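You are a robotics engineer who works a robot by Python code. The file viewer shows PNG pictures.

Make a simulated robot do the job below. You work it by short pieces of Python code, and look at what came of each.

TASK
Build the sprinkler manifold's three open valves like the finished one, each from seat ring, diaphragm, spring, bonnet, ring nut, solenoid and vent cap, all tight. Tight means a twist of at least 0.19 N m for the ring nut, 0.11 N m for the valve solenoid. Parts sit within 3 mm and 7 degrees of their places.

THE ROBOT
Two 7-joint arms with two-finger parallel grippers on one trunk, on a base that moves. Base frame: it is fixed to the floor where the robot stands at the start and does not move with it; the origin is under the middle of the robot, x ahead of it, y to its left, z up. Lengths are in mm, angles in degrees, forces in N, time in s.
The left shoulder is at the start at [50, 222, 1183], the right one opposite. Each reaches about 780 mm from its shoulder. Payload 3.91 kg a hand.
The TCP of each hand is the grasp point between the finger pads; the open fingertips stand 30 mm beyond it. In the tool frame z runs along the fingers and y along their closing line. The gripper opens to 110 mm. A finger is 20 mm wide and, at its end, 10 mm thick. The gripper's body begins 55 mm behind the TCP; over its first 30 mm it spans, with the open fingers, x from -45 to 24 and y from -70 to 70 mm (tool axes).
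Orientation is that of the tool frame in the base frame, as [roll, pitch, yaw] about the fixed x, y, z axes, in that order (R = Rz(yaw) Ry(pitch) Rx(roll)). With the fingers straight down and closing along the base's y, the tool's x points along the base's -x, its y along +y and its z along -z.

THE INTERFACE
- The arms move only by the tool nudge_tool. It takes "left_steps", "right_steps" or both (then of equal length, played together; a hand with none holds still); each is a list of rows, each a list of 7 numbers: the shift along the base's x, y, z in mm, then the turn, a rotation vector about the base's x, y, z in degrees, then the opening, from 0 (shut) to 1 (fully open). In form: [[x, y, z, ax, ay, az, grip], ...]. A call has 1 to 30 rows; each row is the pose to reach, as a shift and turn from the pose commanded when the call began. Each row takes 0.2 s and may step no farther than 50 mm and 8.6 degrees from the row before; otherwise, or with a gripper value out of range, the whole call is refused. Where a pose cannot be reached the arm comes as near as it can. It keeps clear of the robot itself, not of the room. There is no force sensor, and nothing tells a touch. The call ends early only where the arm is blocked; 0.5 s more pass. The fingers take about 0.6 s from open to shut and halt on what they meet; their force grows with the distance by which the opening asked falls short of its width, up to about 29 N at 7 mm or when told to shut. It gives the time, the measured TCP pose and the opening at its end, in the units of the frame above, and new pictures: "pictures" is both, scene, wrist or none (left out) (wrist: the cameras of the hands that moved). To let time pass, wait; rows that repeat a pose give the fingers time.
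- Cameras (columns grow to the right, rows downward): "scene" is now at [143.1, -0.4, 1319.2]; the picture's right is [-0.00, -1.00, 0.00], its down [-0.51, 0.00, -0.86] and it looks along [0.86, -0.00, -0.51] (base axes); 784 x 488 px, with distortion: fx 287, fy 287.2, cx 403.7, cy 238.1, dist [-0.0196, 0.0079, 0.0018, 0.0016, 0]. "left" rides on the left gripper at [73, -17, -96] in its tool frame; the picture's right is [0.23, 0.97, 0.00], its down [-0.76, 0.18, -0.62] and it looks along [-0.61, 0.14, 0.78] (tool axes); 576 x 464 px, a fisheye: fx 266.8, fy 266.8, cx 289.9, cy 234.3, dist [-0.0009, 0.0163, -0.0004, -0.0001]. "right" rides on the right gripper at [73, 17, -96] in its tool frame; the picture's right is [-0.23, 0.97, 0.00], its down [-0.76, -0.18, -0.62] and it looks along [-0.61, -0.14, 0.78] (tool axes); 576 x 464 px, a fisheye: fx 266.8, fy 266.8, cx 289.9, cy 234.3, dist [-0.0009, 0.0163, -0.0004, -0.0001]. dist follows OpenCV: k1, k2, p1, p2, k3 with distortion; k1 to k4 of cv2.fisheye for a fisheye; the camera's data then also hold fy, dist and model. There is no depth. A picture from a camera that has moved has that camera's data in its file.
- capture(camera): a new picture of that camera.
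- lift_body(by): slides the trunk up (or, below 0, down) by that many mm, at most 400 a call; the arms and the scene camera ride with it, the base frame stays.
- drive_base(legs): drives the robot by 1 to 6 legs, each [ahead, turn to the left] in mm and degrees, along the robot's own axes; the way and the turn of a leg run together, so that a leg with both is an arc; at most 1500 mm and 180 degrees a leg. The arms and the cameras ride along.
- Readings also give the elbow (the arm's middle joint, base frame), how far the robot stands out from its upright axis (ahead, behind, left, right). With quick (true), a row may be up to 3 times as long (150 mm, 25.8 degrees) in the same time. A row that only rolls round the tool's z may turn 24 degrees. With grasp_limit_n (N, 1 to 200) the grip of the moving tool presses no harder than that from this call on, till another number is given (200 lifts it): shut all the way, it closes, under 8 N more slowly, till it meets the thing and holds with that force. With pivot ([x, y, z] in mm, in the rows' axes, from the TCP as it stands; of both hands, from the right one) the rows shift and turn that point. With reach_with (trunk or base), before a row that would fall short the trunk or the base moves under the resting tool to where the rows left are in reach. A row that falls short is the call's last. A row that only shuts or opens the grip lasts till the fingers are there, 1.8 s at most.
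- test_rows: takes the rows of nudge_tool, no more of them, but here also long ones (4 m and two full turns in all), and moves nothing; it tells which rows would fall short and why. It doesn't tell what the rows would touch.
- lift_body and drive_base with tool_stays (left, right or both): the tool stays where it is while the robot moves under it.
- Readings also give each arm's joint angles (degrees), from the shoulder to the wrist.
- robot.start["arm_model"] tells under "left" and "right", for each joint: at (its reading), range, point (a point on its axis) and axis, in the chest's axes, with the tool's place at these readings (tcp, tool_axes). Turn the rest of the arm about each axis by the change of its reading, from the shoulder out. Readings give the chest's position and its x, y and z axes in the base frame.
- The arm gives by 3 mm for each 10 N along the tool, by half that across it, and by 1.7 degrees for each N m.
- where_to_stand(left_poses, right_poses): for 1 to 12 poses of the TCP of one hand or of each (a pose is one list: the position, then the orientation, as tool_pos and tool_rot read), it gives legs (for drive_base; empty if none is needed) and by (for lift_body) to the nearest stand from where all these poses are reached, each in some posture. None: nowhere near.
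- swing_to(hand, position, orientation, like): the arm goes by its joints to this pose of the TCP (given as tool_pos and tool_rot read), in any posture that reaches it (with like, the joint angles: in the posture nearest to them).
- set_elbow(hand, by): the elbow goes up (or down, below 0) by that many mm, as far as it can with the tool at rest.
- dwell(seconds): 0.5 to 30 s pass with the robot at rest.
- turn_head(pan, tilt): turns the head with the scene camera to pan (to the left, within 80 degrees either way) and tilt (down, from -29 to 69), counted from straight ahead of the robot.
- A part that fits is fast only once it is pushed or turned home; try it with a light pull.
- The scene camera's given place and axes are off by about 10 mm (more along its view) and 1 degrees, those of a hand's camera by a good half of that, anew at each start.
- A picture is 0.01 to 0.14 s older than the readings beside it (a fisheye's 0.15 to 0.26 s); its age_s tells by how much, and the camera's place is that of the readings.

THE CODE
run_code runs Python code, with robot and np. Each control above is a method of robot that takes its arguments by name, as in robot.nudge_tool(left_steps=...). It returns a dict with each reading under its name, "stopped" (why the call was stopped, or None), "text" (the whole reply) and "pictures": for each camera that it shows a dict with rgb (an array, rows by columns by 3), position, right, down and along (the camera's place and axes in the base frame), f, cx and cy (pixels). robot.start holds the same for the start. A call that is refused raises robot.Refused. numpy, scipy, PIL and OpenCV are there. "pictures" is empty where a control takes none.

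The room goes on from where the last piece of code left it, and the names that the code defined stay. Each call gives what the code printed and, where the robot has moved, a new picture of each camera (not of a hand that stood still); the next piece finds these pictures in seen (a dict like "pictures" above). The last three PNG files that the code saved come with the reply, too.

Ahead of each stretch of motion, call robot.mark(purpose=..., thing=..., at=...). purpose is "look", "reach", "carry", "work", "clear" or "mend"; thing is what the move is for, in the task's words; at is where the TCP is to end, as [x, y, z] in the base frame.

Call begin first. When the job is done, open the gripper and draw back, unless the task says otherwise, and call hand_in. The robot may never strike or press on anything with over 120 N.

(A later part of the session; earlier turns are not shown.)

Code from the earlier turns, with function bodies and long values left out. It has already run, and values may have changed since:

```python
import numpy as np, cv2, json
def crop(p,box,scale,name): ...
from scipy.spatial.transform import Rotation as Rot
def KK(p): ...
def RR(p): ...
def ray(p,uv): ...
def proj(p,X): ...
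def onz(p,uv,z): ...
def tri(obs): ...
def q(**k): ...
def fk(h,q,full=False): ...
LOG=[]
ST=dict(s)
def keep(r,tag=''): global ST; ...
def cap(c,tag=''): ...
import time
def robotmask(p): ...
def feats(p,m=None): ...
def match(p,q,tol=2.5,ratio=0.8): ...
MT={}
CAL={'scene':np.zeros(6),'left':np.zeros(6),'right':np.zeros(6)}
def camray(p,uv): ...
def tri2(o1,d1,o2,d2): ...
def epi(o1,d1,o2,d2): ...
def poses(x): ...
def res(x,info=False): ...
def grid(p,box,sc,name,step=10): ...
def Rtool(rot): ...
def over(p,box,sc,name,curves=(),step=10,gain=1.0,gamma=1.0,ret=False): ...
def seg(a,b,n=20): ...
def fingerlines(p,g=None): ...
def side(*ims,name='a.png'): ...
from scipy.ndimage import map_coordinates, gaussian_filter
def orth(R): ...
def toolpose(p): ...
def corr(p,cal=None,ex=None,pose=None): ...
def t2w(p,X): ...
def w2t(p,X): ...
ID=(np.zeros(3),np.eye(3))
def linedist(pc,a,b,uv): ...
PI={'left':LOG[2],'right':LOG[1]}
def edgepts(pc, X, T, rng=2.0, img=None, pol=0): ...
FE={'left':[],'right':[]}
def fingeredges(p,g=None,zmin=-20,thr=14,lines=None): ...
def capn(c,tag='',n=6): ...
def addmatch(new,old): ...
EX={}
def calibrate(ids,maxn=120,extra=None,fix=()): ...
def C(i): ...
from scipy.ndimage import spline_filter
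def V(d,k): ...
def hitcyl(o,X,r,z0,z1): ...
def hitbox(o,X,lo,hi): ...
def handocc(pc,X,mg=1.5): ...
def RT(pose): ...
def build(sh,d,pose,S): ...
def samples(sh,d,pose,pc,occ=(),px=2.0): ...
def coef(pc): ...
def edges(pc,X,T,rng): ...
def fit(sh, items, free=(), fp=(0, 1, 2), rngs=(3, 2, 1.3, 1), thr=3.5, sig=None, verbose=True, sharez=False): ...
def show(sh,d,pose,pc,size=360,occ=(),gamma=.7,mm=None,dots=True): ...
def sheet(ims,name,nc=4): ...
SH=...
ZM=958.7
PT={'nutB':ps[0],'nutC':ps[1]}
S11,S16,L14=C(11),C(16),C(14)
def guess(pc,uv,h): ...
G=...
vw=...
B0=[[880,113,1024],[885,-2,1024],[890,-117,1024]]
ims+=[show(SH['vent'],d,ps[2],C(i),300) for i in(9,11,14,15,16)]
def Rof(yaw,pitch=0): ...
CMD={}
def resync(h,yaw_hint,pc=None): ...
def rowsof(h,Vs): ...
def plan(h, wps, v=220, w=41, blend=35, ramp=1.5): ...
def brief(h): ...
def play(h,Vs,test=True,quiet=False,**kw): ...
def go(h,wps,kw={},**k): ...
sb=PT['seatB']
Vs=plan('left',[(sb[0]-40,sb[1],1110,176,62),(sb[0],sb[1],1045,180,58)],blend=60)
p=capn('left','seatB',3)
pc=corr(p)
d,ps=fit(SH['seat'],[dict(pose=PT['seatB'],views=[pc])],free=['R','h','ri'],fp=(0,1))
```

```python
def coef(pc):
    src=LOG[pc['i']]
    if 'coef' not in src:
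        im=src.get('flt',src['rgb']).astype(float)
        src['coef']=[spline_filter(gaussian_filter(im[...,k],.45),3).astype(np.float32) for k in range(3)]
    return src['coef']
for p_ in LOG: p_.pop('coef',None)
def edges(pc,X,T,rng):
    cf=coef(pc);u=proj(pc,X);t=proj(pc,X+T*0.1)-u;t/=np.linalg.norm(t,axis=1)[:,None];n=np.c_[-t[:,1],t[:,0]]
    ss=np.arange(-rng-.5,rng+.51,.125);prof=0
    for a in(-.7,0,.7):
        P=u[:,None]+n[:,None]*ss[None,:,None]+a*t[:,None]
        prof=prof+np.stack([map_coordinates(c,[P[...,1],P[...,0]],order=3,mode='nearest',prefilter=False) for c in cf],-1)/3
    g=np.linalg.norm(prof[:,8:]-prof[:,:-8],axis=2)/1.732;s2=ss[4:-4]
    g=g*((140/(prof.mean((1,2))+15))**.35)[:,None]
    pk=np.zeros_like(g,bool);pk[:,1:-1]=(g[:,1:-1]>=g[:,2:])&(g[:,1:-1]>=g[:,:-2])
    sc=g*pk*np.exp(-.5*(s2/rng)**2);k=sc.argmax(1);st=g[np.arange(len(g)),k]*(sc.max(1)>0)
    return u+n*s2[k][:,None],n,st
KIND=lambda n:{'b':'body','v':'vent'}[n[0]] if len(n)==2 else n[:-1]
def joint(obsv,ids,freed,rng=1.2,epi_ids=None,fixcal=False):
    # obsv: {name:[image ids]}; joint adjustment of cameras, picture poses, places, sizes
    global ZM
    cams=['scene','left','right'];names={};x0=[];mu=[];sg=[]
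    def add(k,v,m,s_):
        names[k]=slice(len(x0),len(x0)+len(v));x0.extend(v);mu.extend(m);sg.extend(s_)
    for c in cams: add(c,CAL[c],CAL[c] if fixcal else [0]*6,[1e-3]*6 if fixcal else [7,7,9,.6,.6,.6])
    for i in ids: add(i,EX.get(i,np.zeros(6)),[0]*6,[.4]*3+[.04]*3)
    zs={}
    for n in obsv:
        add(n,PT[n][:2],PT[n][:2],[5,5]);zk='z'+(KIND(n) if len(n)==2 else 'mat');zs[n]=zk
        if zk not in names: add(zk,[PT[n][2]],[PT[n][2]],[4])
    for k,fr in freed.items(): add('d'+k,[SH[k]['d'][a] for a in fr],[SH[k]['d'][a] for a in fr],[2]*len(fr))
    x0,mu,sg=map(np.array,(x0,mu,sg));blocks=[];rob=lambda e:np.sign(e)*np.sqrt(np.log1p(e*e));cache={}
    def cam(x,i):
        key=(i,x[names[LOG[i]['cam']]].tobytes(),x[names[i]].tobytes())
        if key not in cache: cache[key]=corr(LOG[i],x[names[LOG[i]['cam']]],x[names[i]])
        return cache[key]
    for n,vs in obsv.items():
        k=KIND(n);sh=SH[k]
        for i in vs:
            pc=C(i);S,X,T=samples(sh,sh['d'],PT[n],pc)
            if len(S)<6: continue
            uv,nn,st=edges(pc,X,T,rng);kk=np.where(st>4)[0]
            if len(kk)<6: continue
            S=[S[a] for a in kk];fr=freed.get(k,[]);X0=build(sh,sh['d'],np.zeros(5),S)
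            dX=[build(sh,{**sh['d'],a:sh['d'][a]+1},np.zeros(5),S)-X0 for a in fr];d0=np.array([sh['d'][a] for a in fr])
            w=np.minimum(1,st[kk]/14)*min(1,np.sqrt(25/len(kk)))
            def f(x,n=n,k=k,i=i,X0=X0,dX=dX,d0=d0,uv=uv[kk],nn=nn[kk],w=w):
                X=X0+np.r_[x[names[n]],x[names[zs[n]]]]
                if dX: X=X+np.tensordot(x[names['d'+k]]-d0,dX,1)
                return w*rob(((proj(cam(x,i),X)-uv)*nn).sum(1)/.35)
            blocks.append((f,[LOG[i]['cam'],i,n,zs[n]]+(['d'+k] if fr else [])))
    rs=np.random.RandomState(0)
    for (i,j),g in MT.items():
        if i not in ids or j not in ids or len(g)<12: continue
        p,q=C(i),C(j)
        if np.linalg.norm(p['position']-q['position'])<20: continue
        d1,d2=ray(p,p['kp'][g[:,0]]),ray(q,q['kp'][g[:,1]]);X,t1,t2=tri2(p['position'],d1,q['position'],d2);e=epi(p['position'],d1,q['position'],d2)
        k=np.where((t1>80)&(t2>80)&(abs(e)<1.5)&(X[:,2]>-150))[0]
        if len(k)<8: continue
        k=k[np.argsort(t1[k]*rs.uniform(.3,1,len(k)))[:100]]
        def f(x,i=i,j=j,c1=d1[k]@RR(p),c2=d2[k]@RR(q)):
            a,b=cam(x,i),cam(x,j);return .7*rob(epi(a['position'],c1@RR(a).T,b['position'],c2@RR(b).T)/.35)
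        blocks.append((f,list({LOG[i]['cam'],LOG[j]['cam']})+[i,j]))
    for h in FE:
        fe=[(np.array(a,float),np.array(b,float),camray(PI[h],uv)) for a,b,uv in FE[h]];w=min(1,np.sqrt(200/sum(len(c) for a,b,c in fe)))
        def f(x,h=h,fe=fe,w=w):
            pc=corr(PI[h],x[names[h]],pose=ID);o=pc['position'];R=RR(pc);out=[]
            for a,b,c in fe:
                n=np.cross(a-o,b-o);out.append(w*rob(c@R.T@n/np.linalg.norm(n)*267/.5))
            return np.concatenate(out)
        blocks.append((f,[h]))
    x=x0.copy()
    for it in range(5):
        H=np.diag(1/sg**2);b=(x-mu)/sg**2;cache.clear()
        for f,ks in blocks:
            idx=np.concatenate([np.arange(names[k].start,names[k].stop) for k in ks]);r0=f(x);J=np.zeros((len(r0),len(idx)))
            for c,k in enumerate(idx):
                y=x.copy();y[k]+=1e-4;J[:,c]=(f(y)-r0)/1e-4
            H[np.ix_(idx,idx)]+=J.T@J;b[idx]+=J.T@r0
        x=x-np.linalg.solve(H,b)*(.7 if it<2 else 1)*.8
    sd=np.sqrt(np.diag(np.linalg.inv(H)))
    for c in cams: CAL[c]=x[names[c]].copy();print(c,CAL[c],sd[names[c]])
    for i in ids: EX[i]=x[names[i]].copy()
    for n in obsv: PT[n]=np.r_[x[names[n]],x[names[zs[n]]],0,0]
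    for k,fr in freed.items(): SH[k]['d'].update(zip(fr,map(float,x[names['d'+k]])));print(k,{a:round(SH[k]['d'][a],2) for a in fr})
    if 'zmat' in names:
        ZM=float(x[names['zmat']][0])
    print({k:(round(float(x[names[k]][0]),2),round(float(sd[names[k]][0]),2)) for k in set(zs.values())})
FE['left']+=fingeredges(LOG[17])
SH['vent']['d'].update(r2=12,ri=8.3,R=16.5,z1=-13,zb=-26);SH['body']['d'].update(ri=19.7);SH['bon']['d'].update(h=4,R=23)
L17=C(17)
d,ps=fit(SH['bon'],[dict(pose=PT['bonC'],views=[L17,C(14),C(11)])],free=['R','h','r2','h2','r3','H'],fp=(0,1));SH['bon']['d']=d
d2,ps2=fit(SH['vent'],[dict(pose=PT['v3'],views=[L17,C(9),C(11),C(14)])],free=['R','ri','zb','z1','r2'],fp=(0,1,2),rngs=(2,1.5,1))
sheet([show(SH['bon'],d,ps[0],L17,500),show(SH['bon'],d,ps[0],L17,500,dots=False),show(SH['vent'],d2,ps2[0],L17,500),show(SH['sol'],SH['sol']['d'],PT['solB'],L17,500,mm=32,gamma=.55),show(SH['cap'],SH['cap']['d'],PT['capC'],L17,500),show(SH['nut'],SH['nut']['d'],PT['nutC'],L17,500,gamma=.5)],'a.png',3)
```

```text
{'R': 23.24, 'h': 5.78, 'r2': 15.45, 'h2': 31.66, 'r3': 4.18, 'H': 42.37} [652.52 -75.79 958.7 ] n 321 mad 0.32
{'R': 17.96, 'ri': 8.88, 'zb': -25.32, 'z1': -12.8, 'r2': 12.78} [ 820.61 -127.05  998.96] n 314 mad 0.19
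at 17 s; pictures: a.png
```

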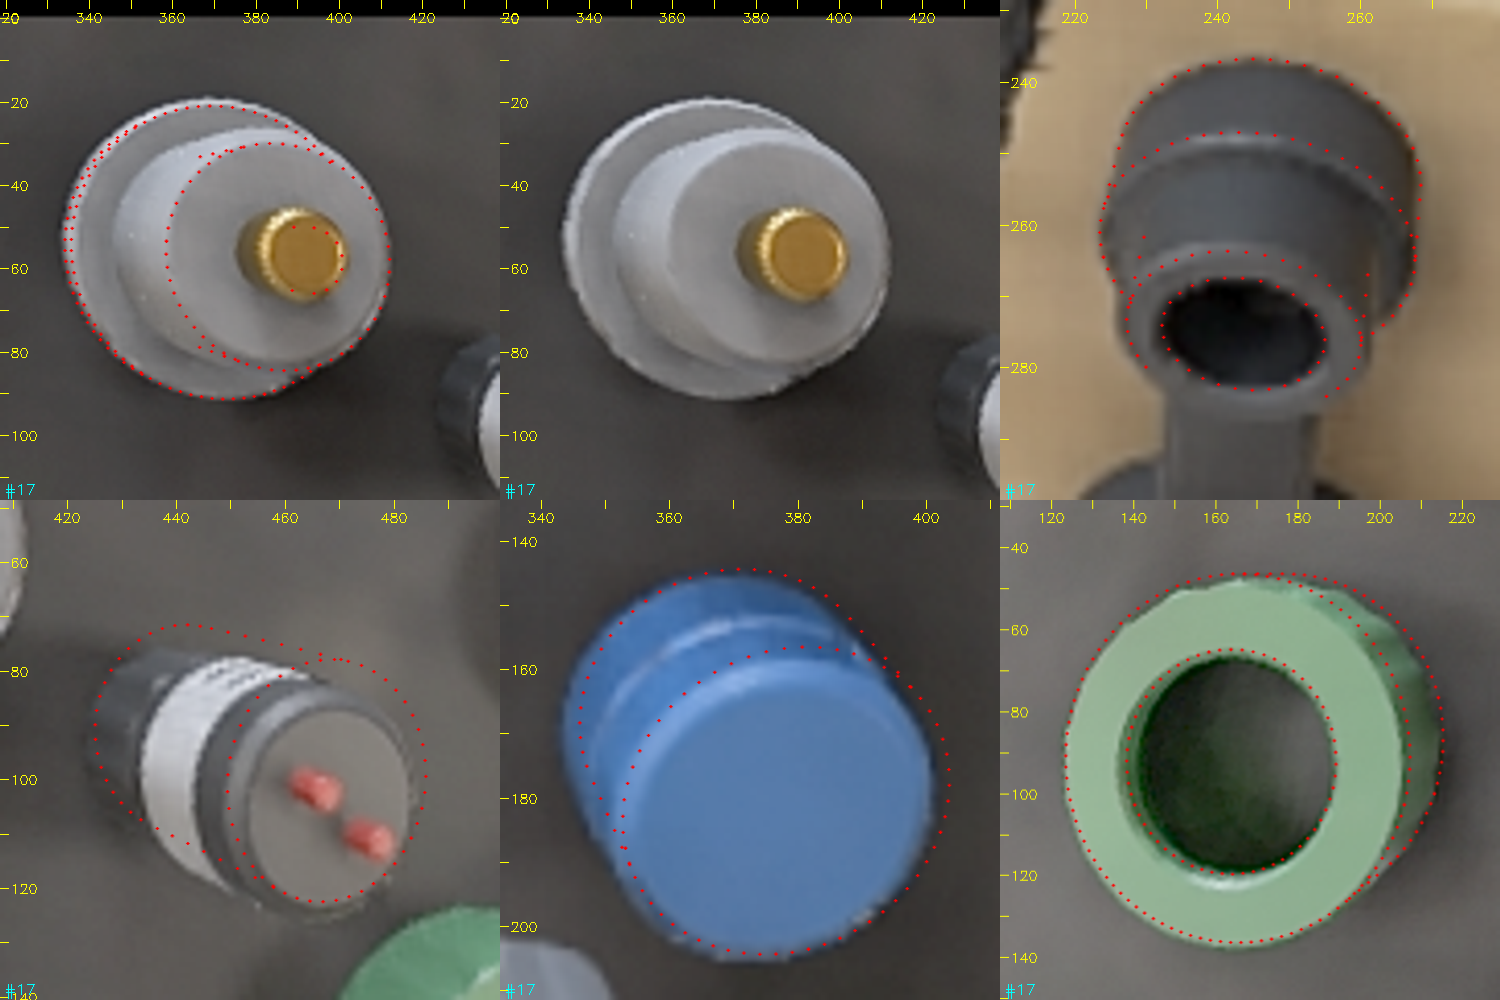

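```python
SH['vent']['d']=d2;SH['vent']['d']['r2']=13.5
for n in('v1','v2','v3'): PT[n][0]+=2;PT[n][2]=999.5
OBS={n:list(vw[n]) for n in vw if n[:3] in('sea','cap','nut')}
OBS.update(nutB=[8,11,14,16],nutC=[8,9,11,14,15,16],b1=[11,14,16],b2=[11,15,16],b3=[11,14,15,16],v1=[8,11,14,16],v2=[8,9,11,16],v3=[9,11,14,15,16])
for n in('seatB','seatC','capC','capB','nutB','nutC','v3','v1'): OBS[n].append(17)
IDS=[0,1,2,3,4,5,6,8,9,10,11,14,15,16,17]
FR=dict(seat=['R','h','ri'],cap=['R','h'],nut=['R','h','ri'],body=['R','ri','zb'],vent=['R','ri','zb','z1','r2'])
t=time.time()
for rg in(2.2,1.5,1.1): joint(OBS,IDS,FR,rg)
print(time.time()-t,EX[17]);print({n:PT[n][:3] for n in('seatB','b1','b2','b3','v1','v2','v3')})
L17=C(17);sheet([show(SH[KIND(n)],SH[KIND(n)]['d'],PT[n],L17,380) for n in('seatB','seatC','capC','capB','nutB','nutC','v3','v1')],'a.png')
```

```text
scene [ 2.32 -5.35  4.98  0.23 -0.12 -0.8 ] [0.32 0.31 0.33 0.04 0.04 0.03]
left [ 7.15 -3.08  0.04  0.44  0.04  0.65] [0.1  0.12 0.1  0.04 0.03 0.03]
right [-11.12  -0.94   1.25   0.03   0.32   0.26] [0.1  0.11 0.09 0.04 0.04 0.03]
seat {'R': 18.76, 'h': 8.36, 'ri': 11.26}
cap {'R': 18.26, 'h': 23.82}
nut {'R': 28.95, 'h': 19.84, 'ri': 17.82}
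body {'R': 22.93, 'ri': 21.16, 'zb': -49.72}
vent {'R': 17.68, 'ri': 8.6, 'zb': -24.96, 'z1': -12.22, 'r2': 13.82}
{'zbody': (1024.39, 0.6), 'zmat': (958.04, 0.38), 'zvent': (1000.46, 0.41)}
scene [ 2.29 -5.31  4.93  0.24 -0.11 -0.81] [0.32 0.31 0.33 0.04 0.04 0.03]
left [ 7.22 -3.07  0.04  0.45  0.01  0.64] [0.1  0.12 0.1  0.04 0.03 0.03]
right [-11.07  -0.96   1.25   0.02   0.3    0.26] [0.1  0.11 0.09 0.04 0.04 0.03]
seat {'R': 18.75, 'h': 8.43, 'ri': 11.28}
cap {'R': 18.3, 'h': 23.82}
nut {'R': 28.95, 'h': 19.87, 'ri': 17.82}
body {'R': 22.93, 'ri': 21.35, 'zb': -49.68}
vent {'R': 17.62, 'ri': 8.57, 'zb': -24.92, 'z1': -11.64, 'r2': 13.99}
{'zbody': (1024.29, 0.59), 'zmat': (957.78, 0.38), 'zvent': (1000.35, 0.4)}
scene [ 2.27 -5.33  4.94  0.24 -0.1  -0.81] [0.32 0.31 0.32 0.04 0.04 0.03]
left [ 7.24 -3.08  0.04  0.44  0.    0.65] [0.1  0.12 0.1  0.04 0.03 0.03]
right [-11.07  -0.97   1.25   0.02   0.3    0.26] [0.1  0.11 0.09 0.04 0.04 0.03]
seat {'R': 18.75, 'h': 8.43, 'ri': 11.27}
cap {'R': 18.3, 'h': 23.81}
nut {'R': 28.95, 'h': 19.87, 'ri': 17.8}
body {'R': 22.97, 'ri': 21.32, 'zb': -49.61}
vent {'R': 17.54, 'ri': 8.55, 'zb': -24.97, 'z1': -11.06, 'r2': 14.02}
{'zbody': (1024.25, 0.59), 'zmat': (957.73, 0.38), 'zvent': (1000.31, 0.4)}
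4.289969205856323 [-0.48  0.04  0.44  0.03  0.02 -0.02]
{'seatB': array([ 744.8 , -115.78,  957.73]), 'b1': array([ 885.37,  111.7 , 1024.25]), 'b2': array([ 889.27,   -6.18, 1024.25]), 'b3': array([ 893.72, -124.57, 1024.25]), 'v1': array([ 810.31,  108.95, 1000.31]), 'v2': array([ 814.43,   -9.02, 1000.31]), 'v3': array([ 818.68, -126.99, 1000.31])}
at 17 s; pictures: a.png
```

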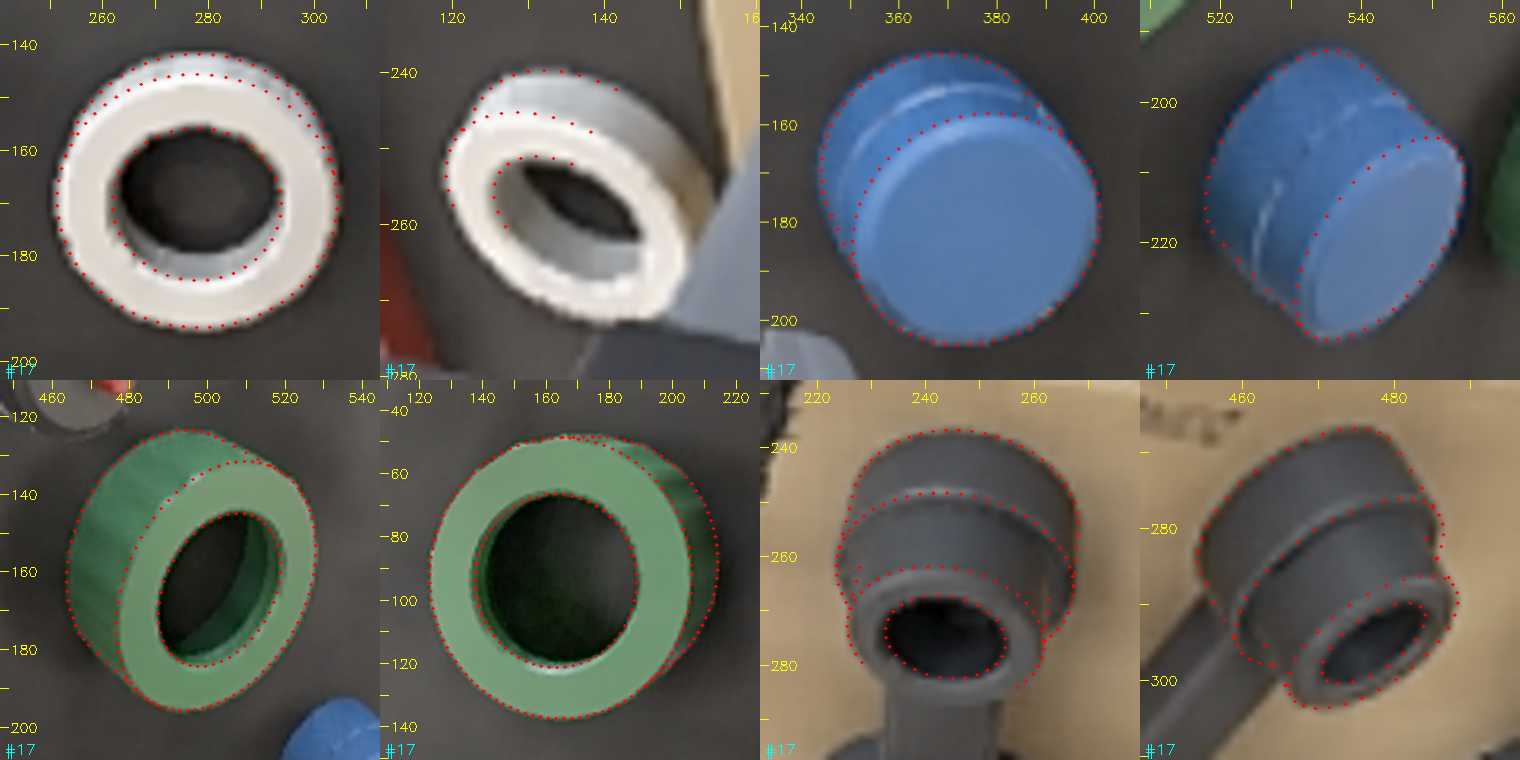

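```python
for n in PT:
    if len(n)>2: PT[n][2]=ZM
def bias(h,pc): return CMD[h]['v'][:3]-pc['T']
def grip(h,gap,force=None,**k):
    v=CMD[h]['v'].copy();v[4]=gap
    return play(h,[v],test=False,**({'grasp_limit_n':force} if force else {}),**k)
b=bias('left',L17);print(b)
tg=PT['seatB'][:3]+[0,0,33.3]+b
go('left',[(*tg,180,48)],v=90)
grip('left',0,10)
p=capn('left','seatB held',2);pc=corr(p)
d,ps=fit(SH['seat'],[dict(pose=PT['seatB'],views=[pc])],fp=(0,1,2));print('in tool',w2t(pc,ps[0][:3]),p['i'])
im1=show(SH['seat'],d,ps[0],pc,600)
assert 33<ST['left_finger_gap']<39
b2=PT['b2']
robot.mark(purpose='carry',thing='seat ring',at=[float(b2[0]),float(b2[1]),1055])
go('left',[(tg[0],tg[1],1060,180,0),(b2[0]-25,b2[1]-18,1105,180,0),(b2[0],b2[1],1098,180,0)],v=180)
p=capn('left','over b2',5);pc=corr(p);print(p['i'])
side(im1,over(pc,(215,120,345,265),5,None,gamma=.55,ret=True))
```

```text
[ 0.13  0.23 -0.19]
left t 18.6 pos [744.4, -116.4, 990.3] err [-0.53 -0.85 -0.54] rot [-179.7, 0.2, -180.0] gap 47.4 j [103.1, 53.1, -116.6, 91.2, -82.3, 73.7, -100.2] chest z 1222.8 
left t 21.8 pos [744.2, -116.0, 990.4] err [-0.73 -0.45 -0.44] rot [-179.7, 0.2, -180.0] gap 0.1 j [103.2, 53.2, -116.6, 91.3, -82.4, 73.7, -100.2] chest z 1222.8 
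Traceback (most recent call last):
  File "code25", line 13, in <module>
    d,ps=fit(SH['seat'],[dict(pose=PT['seatB'],views=[pc])],fp=(0,1,2));print('in tool',w2t(pc,ps[0][:3]),p['i'])
         ~~~^^^^^^^^^^^^^^^^^^^^^^^^^^^^^^^^^^^^^^^^^^^^^^^^^^^^^^^^^^^
  File "code19", line 92, in fit
    o=least_squares(f,np.r_[[d[k] for k in free],np.concatenate([p[fp] for p in poses])],max_nfev=15)
  File "code19", line 87, in f
    e=np.concatenate([((proj(pc,build(sh,dd,pp[m],S))-uv)*n).sum(1) for m,pc,S,uv,n,w in obs])/sc
      ~~~~~~~~~~~~~~^^^^^^^^^^^^^^^^^^^^^^^^^^^^^^^^^^^^^^^^^^^^^^^^^^^^^^^^^^^^^^^^^^^^^^^^^^
ValueError: need at least one array to concatenate
at 22 s; pictures: scene, left
```

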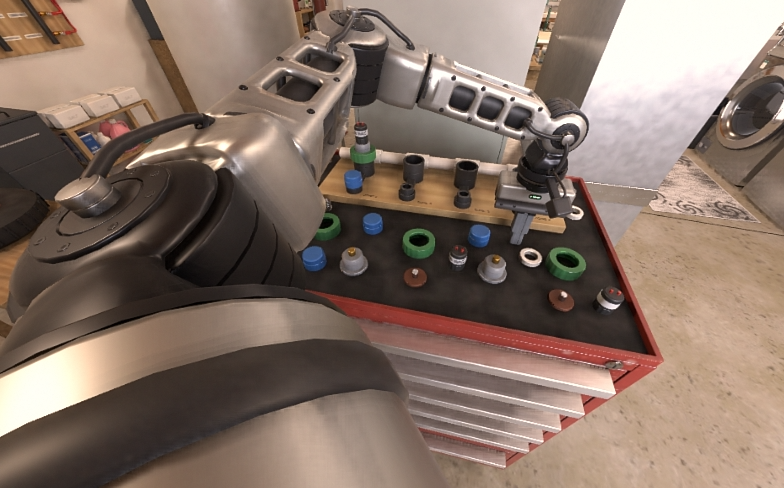

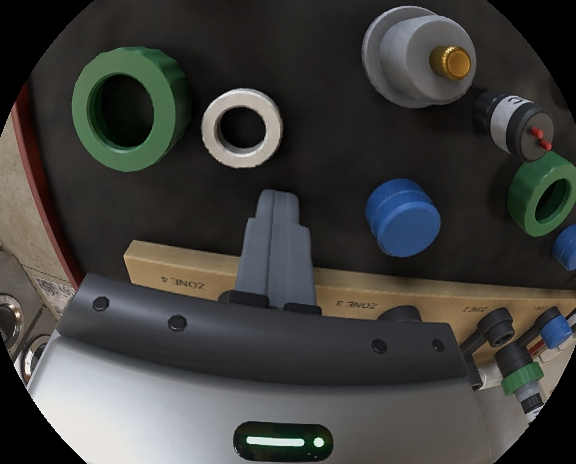

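```python
pc=corr(LOG[-1]);print(pc['i'],pc['T'],pc['gap'])
sc=corr(capn('scene','slip',3))
g0=guess(pc,(242,129),8);print(g0)
d,ps=fit(SH['seat'],[dict(pose=g0,views=[pc])],fp=(0,1,2))
d,ps=fit(SH['seat'],[dict(pose=g0,views=[pc,sc])],fp=(0,1,2),free=['R','h','ri'])
for n in('capC','nutC','nutB'):
    print(n,PT[n][:3],end=' ');fit(SH[KIND(n)],[dict(pose=PT[n],views=[pc])],fp=(0,1,2))
side(show(SH['seat'],d,ps[0],pc,700,dots=False),over(pc,(235,175,325,290),6,None,fingerlines(pc),ret=True,gamma=.7))
over(sc,(480,195,570,280),10,'b.png',[t2w(pc,np.vstack([seg([10,-10,30],[10,10,30],6),seg([-10,-10,30],[10,-10,30],6),seg([-10,10,30],[10,10,30],6)]))],gamma=.6)
```

```text
19 [ 744.44 -116.21  990.68] 0.1
[ 703.9  -140.22  957.73]
{} [ 704.44 -140.62  958.55] n 215 mad 0.14
{'R': 18.62, 'h': 8.23, 'ri': 11.29} [ 704.19 -140.55  959.44] n 275 mad 0.13
capC [730.71 -49.99 957.73] {} [730.41 -48.7  957.96] n 143 mad 0.25
nutC [ 699.8  -197.93  957.73] {} [ 699.69 -197.34  957.19] n 307 mad 0.22
nutB [684.55  55.76 957.73] {} [683.92  56.17 958.74] n 190 mad 0.34
at 22 s; pictures: a.png, b.png
```

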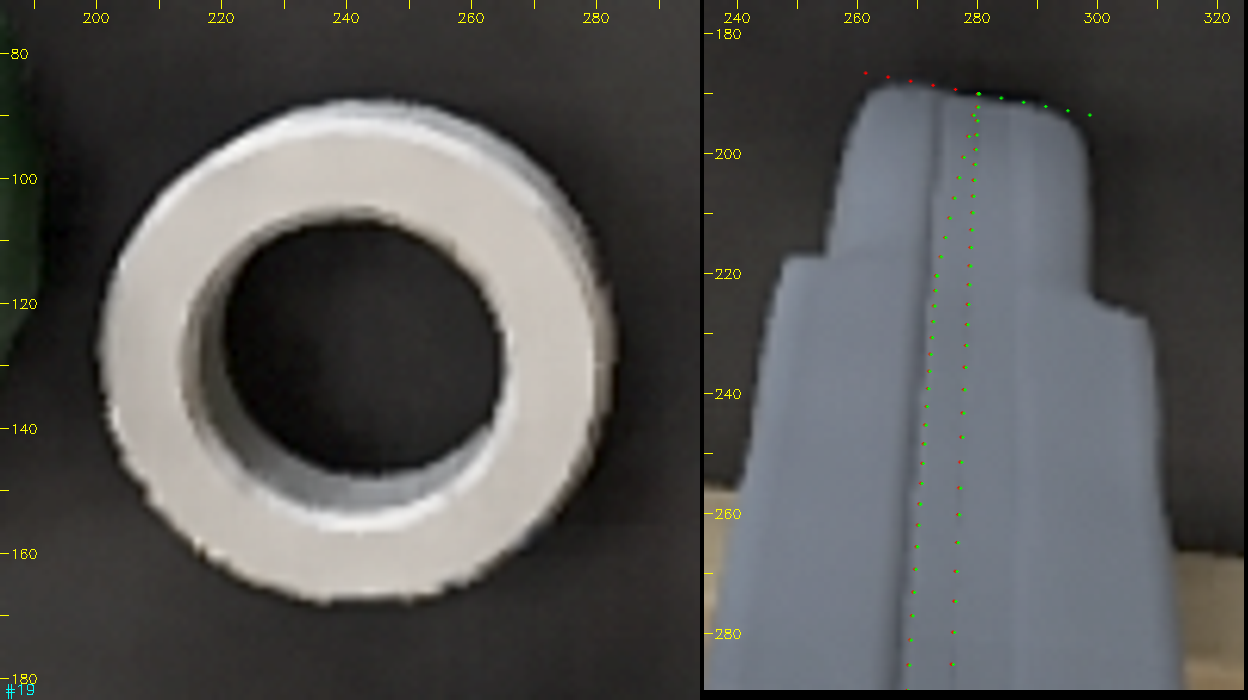

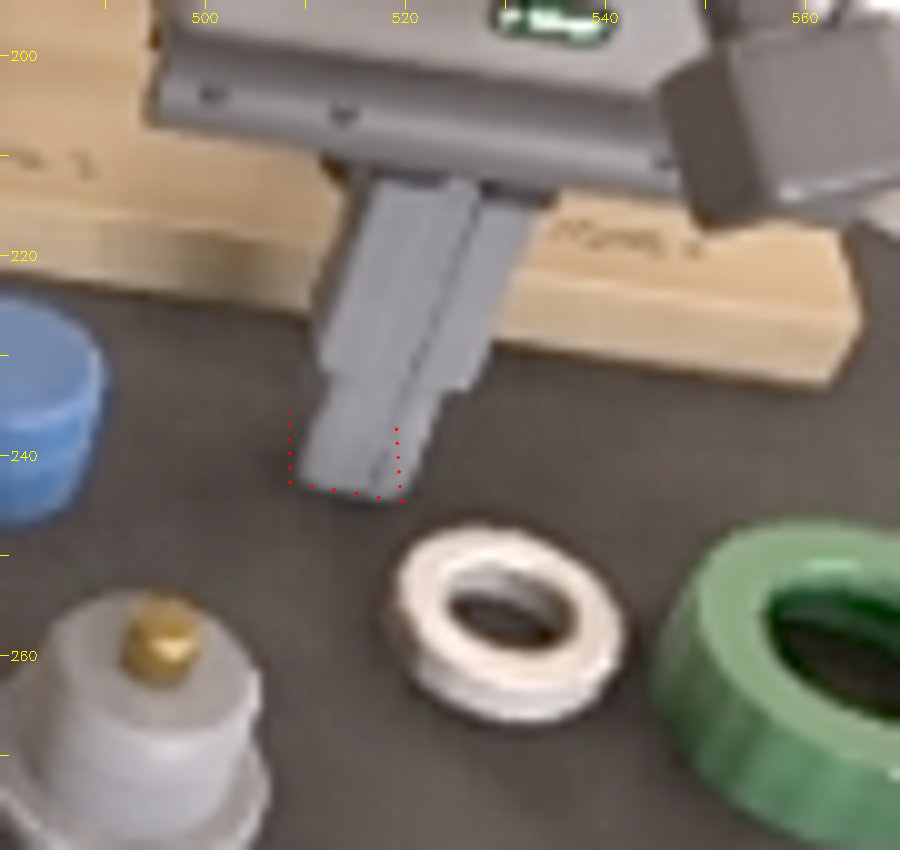

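```python
L19=pc;PT['seatB']=np.r_[704.3,-140.5,ZM,0,0]
for n in OBS:
    if n=='seatB': OBS[n]=[19,20]
for n in('capC','nutC','nutB','capB'): OBS[n].append(19)
b=bias('left',L19);print(b);b=np.array([.2,.3,0.])
tg=PT['seatB'][:3]+[0,0,31.7]+b
robot.mark(purpose='mend',thing='seat ring',at=[float(v) for v in tg])
go('left',[(744,-116,1022,190,15),(tg[0],tg[1],1025,243,50),(*tg,245,48,0,70)],v=150,kw=dict(grasp_limit_n=5))
p=capn('left','seatB pre',3);pc=corr(p)
d,ps=fit(SH['seat'],[dict(pose=PT['seatB'],views=[pc])],fp=(0,1,2));print('in tool',w2t(pc,ps[0][:3]),p['i'],pc['T'])
over(pc,(195,140,365,260),8,'a.png',fingerlines(pc),gamma=.7)
```

```text
[0.49 0.66 0.16]
left t 24.7 pos [703.1, -139.6, 990.5] err [-1.4   0.6   1.07] rot [-180.0, 0.0, -114.9] gap 49.1 j [105.4, 48.8, -119.6, 96.4, -81.5, 71.3, -26.8] chest z 1223.4 
{} [ 703.49 -139.39  958.93] n 206 mad 0.23
in tool [-0.64 -0.11 31.68] 21 [ 703.12 -139.93  990.62]
at 25 s; pictures: scene, left, a.png
```

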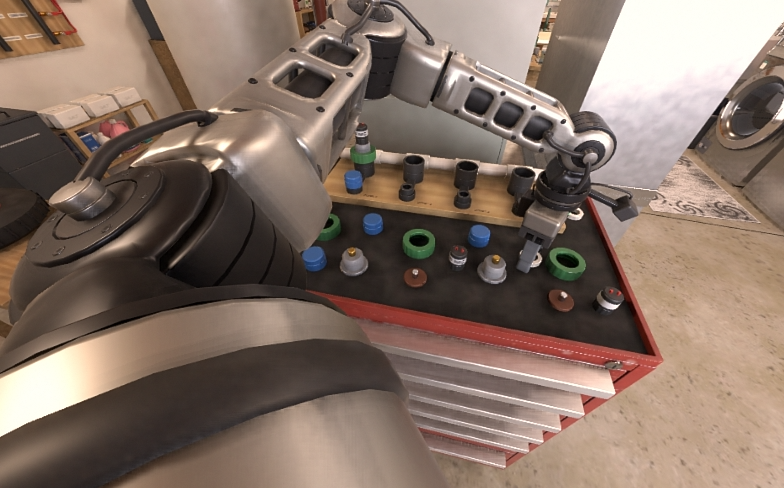

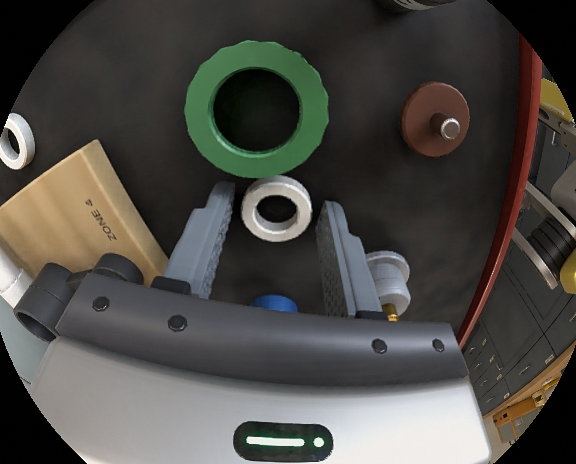

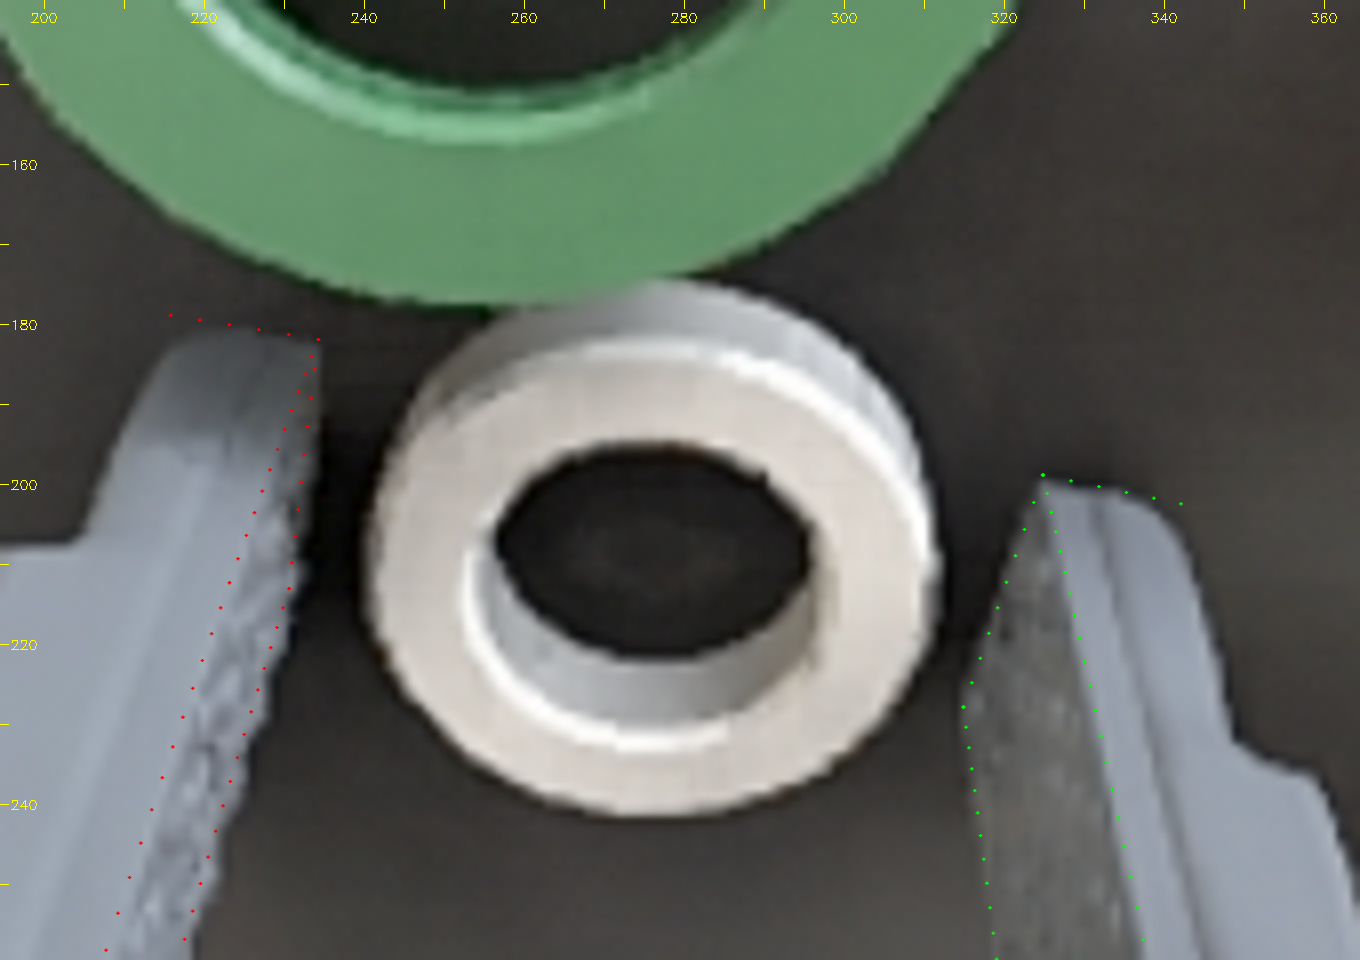

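```python
def grips(h,gaps,force=None,**k):
    Vs=[]
    for g in gaps:
        v=CMD[h]['v'].copy();v[4]=g;Vs.append(v)
    return play(h,Vs,test=False,**({'grasp_limit_n':force} if force else {}),**k)
grips('left',[42,38.7,35.3],5)
p=capn('left','seatB held',3);pc=corr(p)
d,ps=fit(SH['seat'],[dict(pose=ps[0],views=[pc])],fp=(0,1,2));print('in tool',w2t(pc,ps[0][:3]),p['i'],pc['T'])
over(pc,(195,140,365,260),8,'a.png',fingerlines(pc),gamma=.7)
```

```text
left t 25.7 pos [704.1, -140.2, 988.7] err [-0.4   0.   -0.73] rot [-180.0, 0.0, -114.9] gap 37.3 j [105.4, 48.7, -119.5, 96.2, -81.4, 71.4, -26.9] chest z 1223.4 
{} [ 703.82 -139.74  957.56] n 168 mad 0.22
in tool [-0.34  0.44 31.66] 22 [ 704.1  -140.22  989.21]
at 26 s; pictures: scene, left, a.png
```

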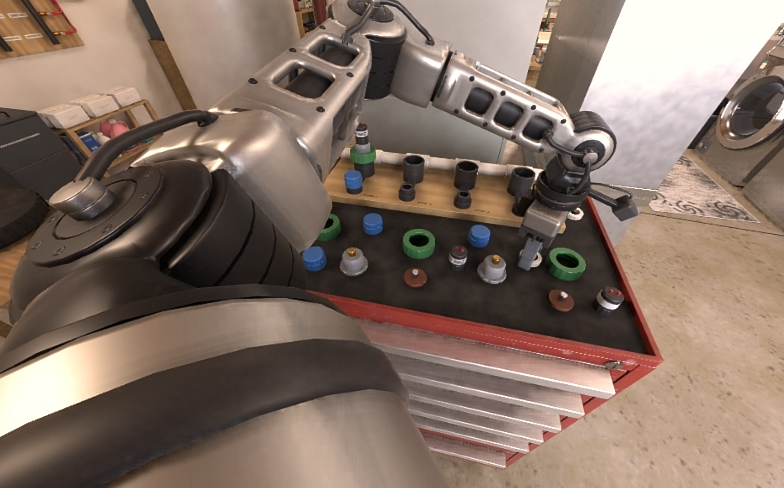

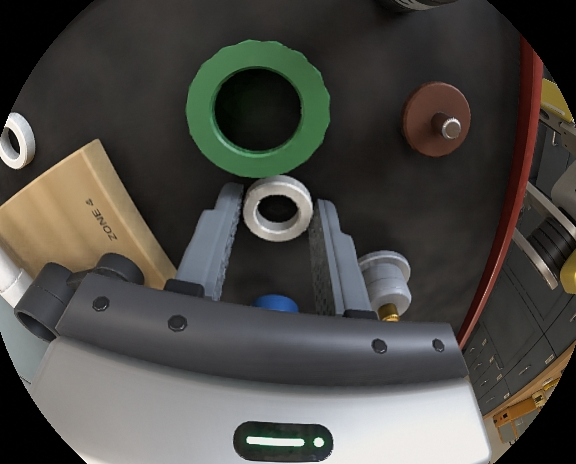

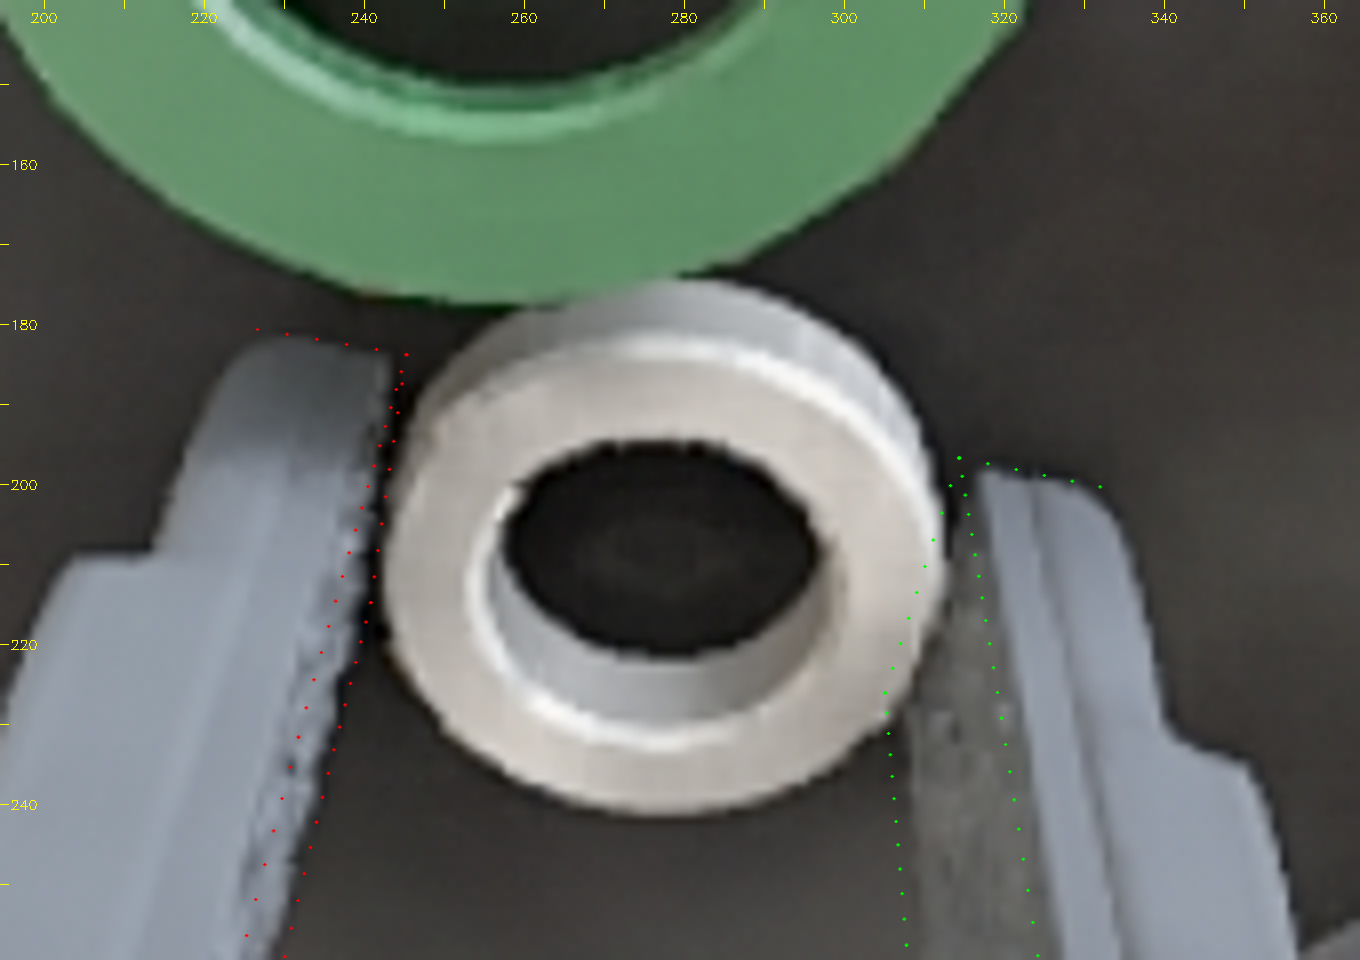

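```python
p=capn('left','seatB held',2);pc=corr(p);print(p['age_s'],p['position'],LOG[22]['position'])
print(robot.capture(camera='left')['text'])
d,ps=fit(SH['seat'],[dict(pose=ps[0],views=[pc])],fp=(0,1,2));print('in tool',w2t(pc,ps[0][:3]),p['i'],pc['T'])
over(pc,(195,140,365,260),8,'a.png',fingerlines(pc),gamma=.7)
```

```text
0.189 [ 689.  -213.3 1086.3] [ 689.  -213.3 1086.3]
taken
{} [ 703.82 -139.75  957.58] n 168 mad 0.21
in tool [-0.34  0.43 31.64] 23 [ 704.1  -140.22  989.21]
at 26 s; pictures: a.png
```

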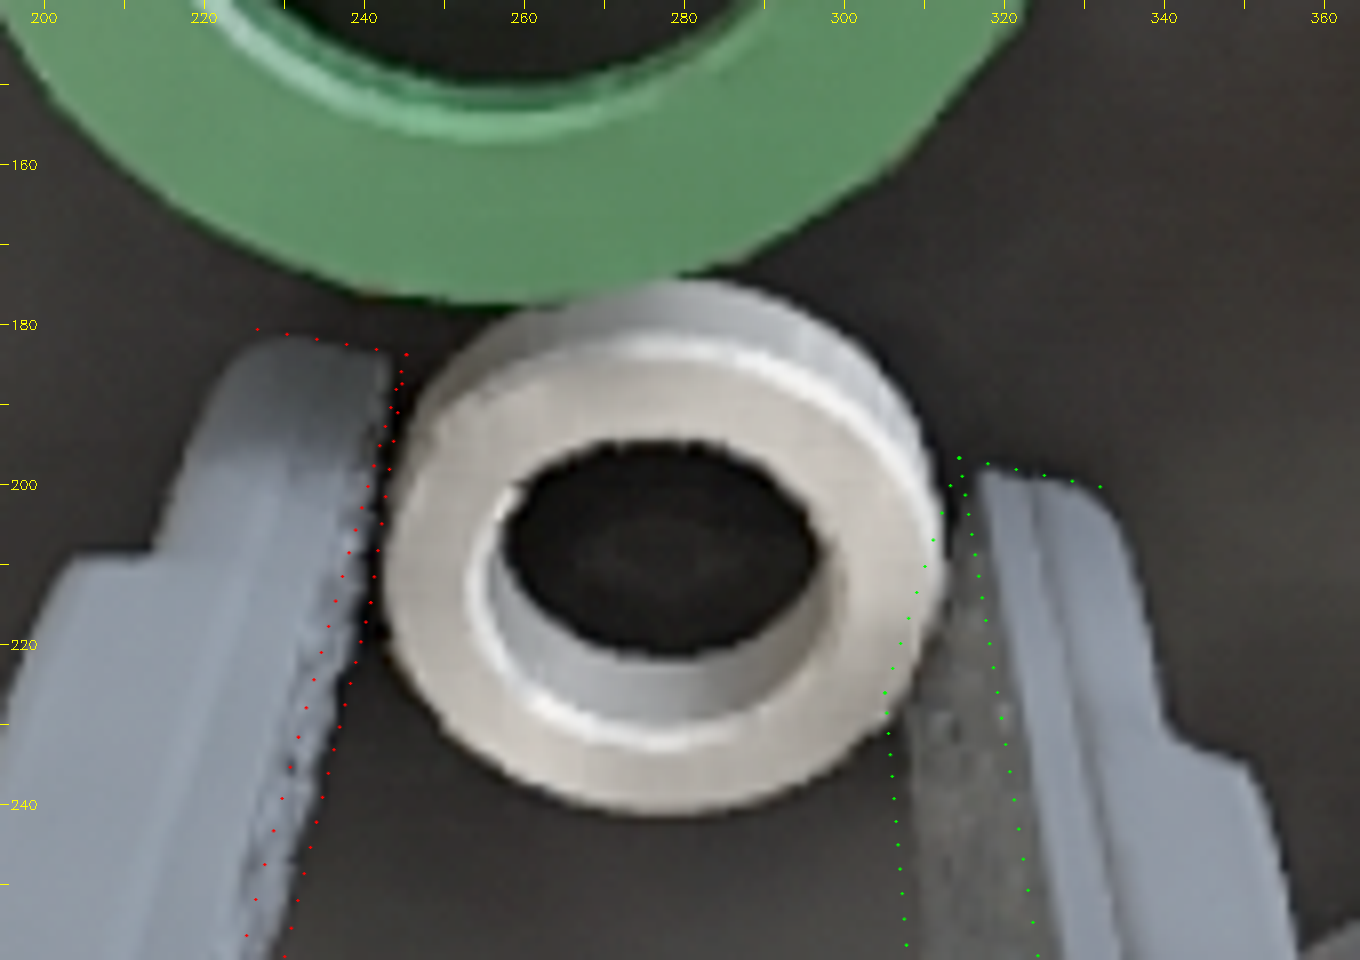

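```python
def go(h,wps,kw={},hold=1,pre=0,**k):
    Vs=plan(h,wps,**k)
    return play(h,np.vstack([CMD[h]['v']]*pre+[Vs]+[Vs[-1]]*hold),**kw)
b2=PT['b2'];g=35.3;c0=CMD['left']['v']
robot.mark(purpose='carry',thing='seat ring',at=[float(b2[0]),float(b2[1]),1055])
go('left',[(c0[0],c0[1],1050,245,g,0,110),(b2[0]-30,b2[1]-22,1108,245,g),(b2[0],b2[1],1102,245,g)],v=190,pre=1)
p=capn('left','over b2',6);pc=corr(p);sc=corr(capn('scene','over b2',3));print(p['i'],pc['T'])
side(over(pc,(215,120,345,265),6,None,gamma=.55,ret=True),over(sc,(435,120,510,200),10,None,gamma=.7,ret=True))
```

```text
left t 28.6 pos [889.0, -7.0, 1101.8] err [-0.27 -0.82 -0.2 ] rot [-180.0, -0.1, -115.0] gap 37.3 j [113.0, 56.8, -116.7, 58.8, -75.7, 90.5, -71.3] chest z 1224.4 
24 [ 889.26   -6.79 1101.87]
at 29 s; pictures: scene, left, a.png
```

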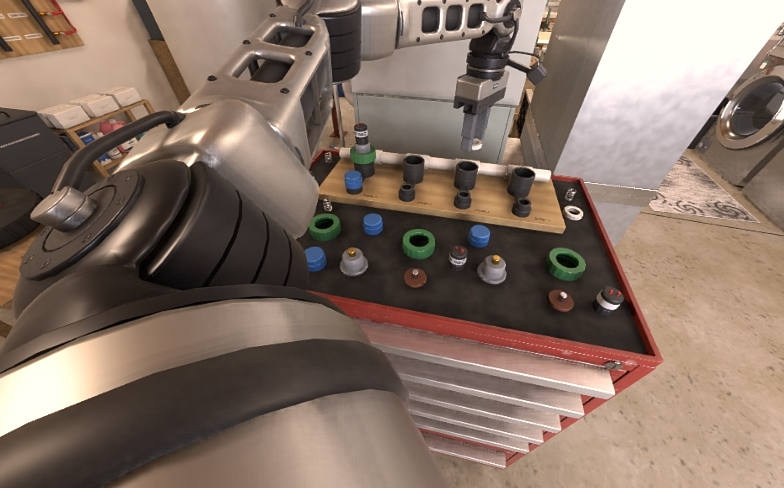

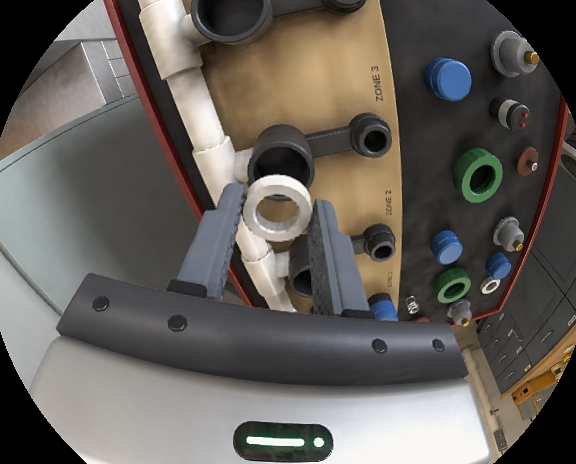

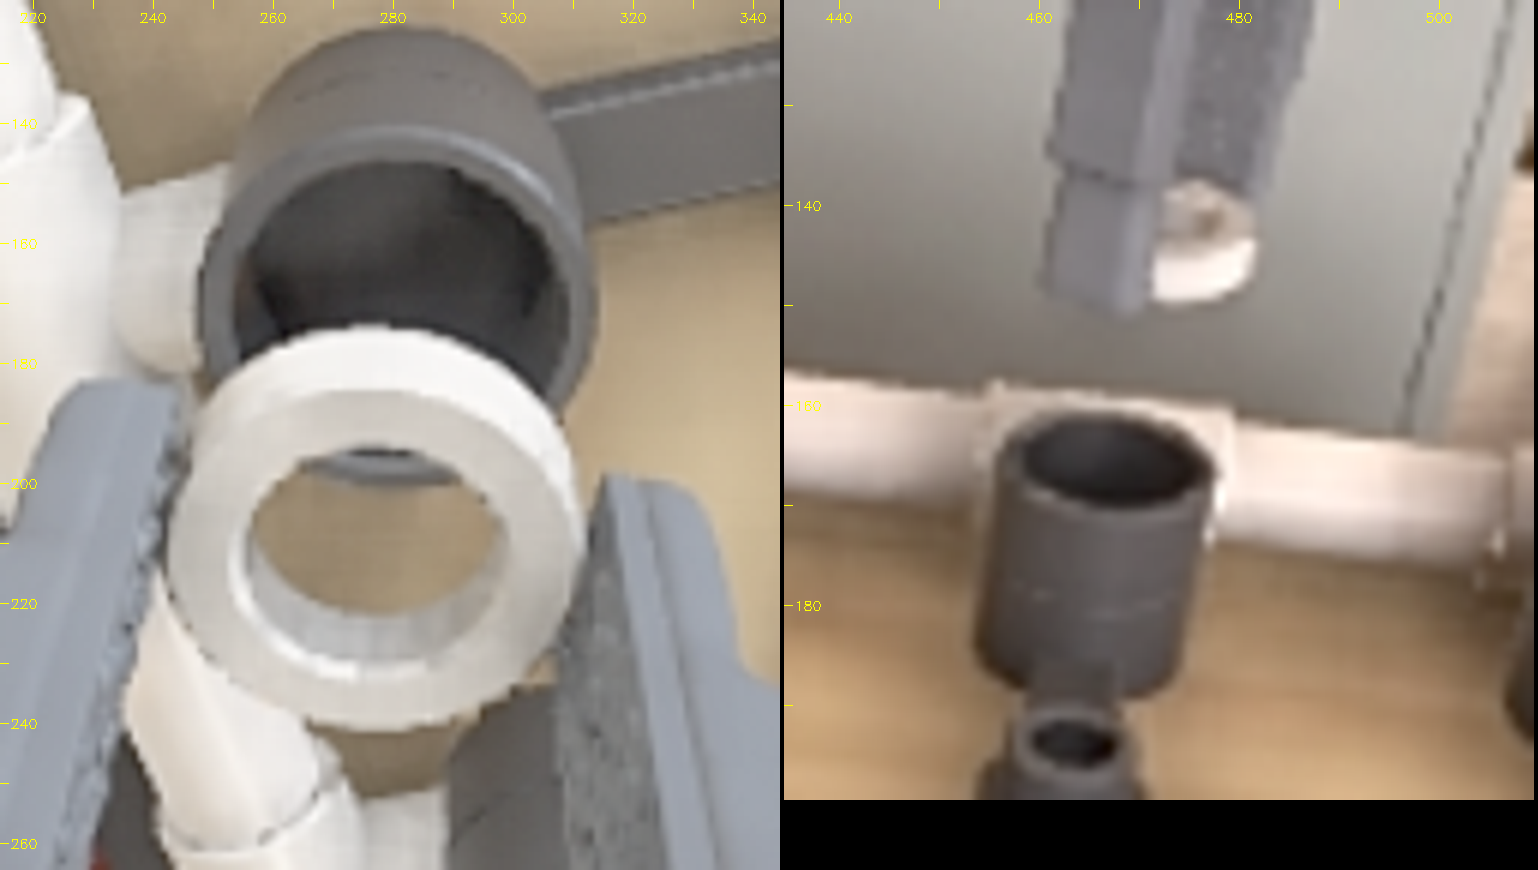

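```python
L24=pc
d,ps=fit(SH['seat'],[dict(pose=t2w(pc,[-.3,.2,31.7]),views=[pc])],fp=(0,1,2,3,4),rngs=(1.5,1,1));ring=ps[0];print('in tool',w2t(pc,ring[:3]))
occ=[(ring,19.6,ring[2]-.7,ring[2]+9)]
SH['body']['d'].update(ri=19.6)
db,pb=fit(SH['body'],[dict(pose=PT['b2'],views=[pc],occ=occ)],fp=(0,1),free=['R','ri','zb'],rngs=(2,1.3,1))
db,pb=fit(SH['body'],[dict(pose=PT['b2'],views=[pc,C(11),C(16),C(15),sc],occ=occ)],fp=(0,1,2),free=['R','ri','zb'],rngs=(1.5,1.3,1))
def circ(c,r,z,n=60): a=np.arange(n)*2*np.pi/n;return np.c_[c[0]+r*np.cos(a),c[1]+r*np.sin(a),np.full(n,z)]
side(show(SH['body'],db,pb[0],pc,700,occ=occ,gamma=.55,mm=30),over(pc,(245,135,320,205),10,None,[circ(pb[0],db['ri'],pb[0][2]-k) for k in(28,32,36)],gamma=.45,gain=1.3,ret=True))
over(pc,(180,0,290,60),10,'b.png',gamma=.45,gain=1.3)
```

```text
{} [ 889.27   -6.07 1069.91    1.75   -0.62] n 154 mad 0.19
in tool [-0.7   0.25 31.95]
{'R': 23.74, 'ri': 19.51, 'zb': -45.38} [ 888.56   -4.85 1024.25] n 169 mad 0.15
{'R': 22.84, 'ri': 20.36, 'zb': -48.91} [ 889.08   -5.79 1024.2 ] n 371 mad 0.33
at 29 s; pictures: a.png, b.png
```

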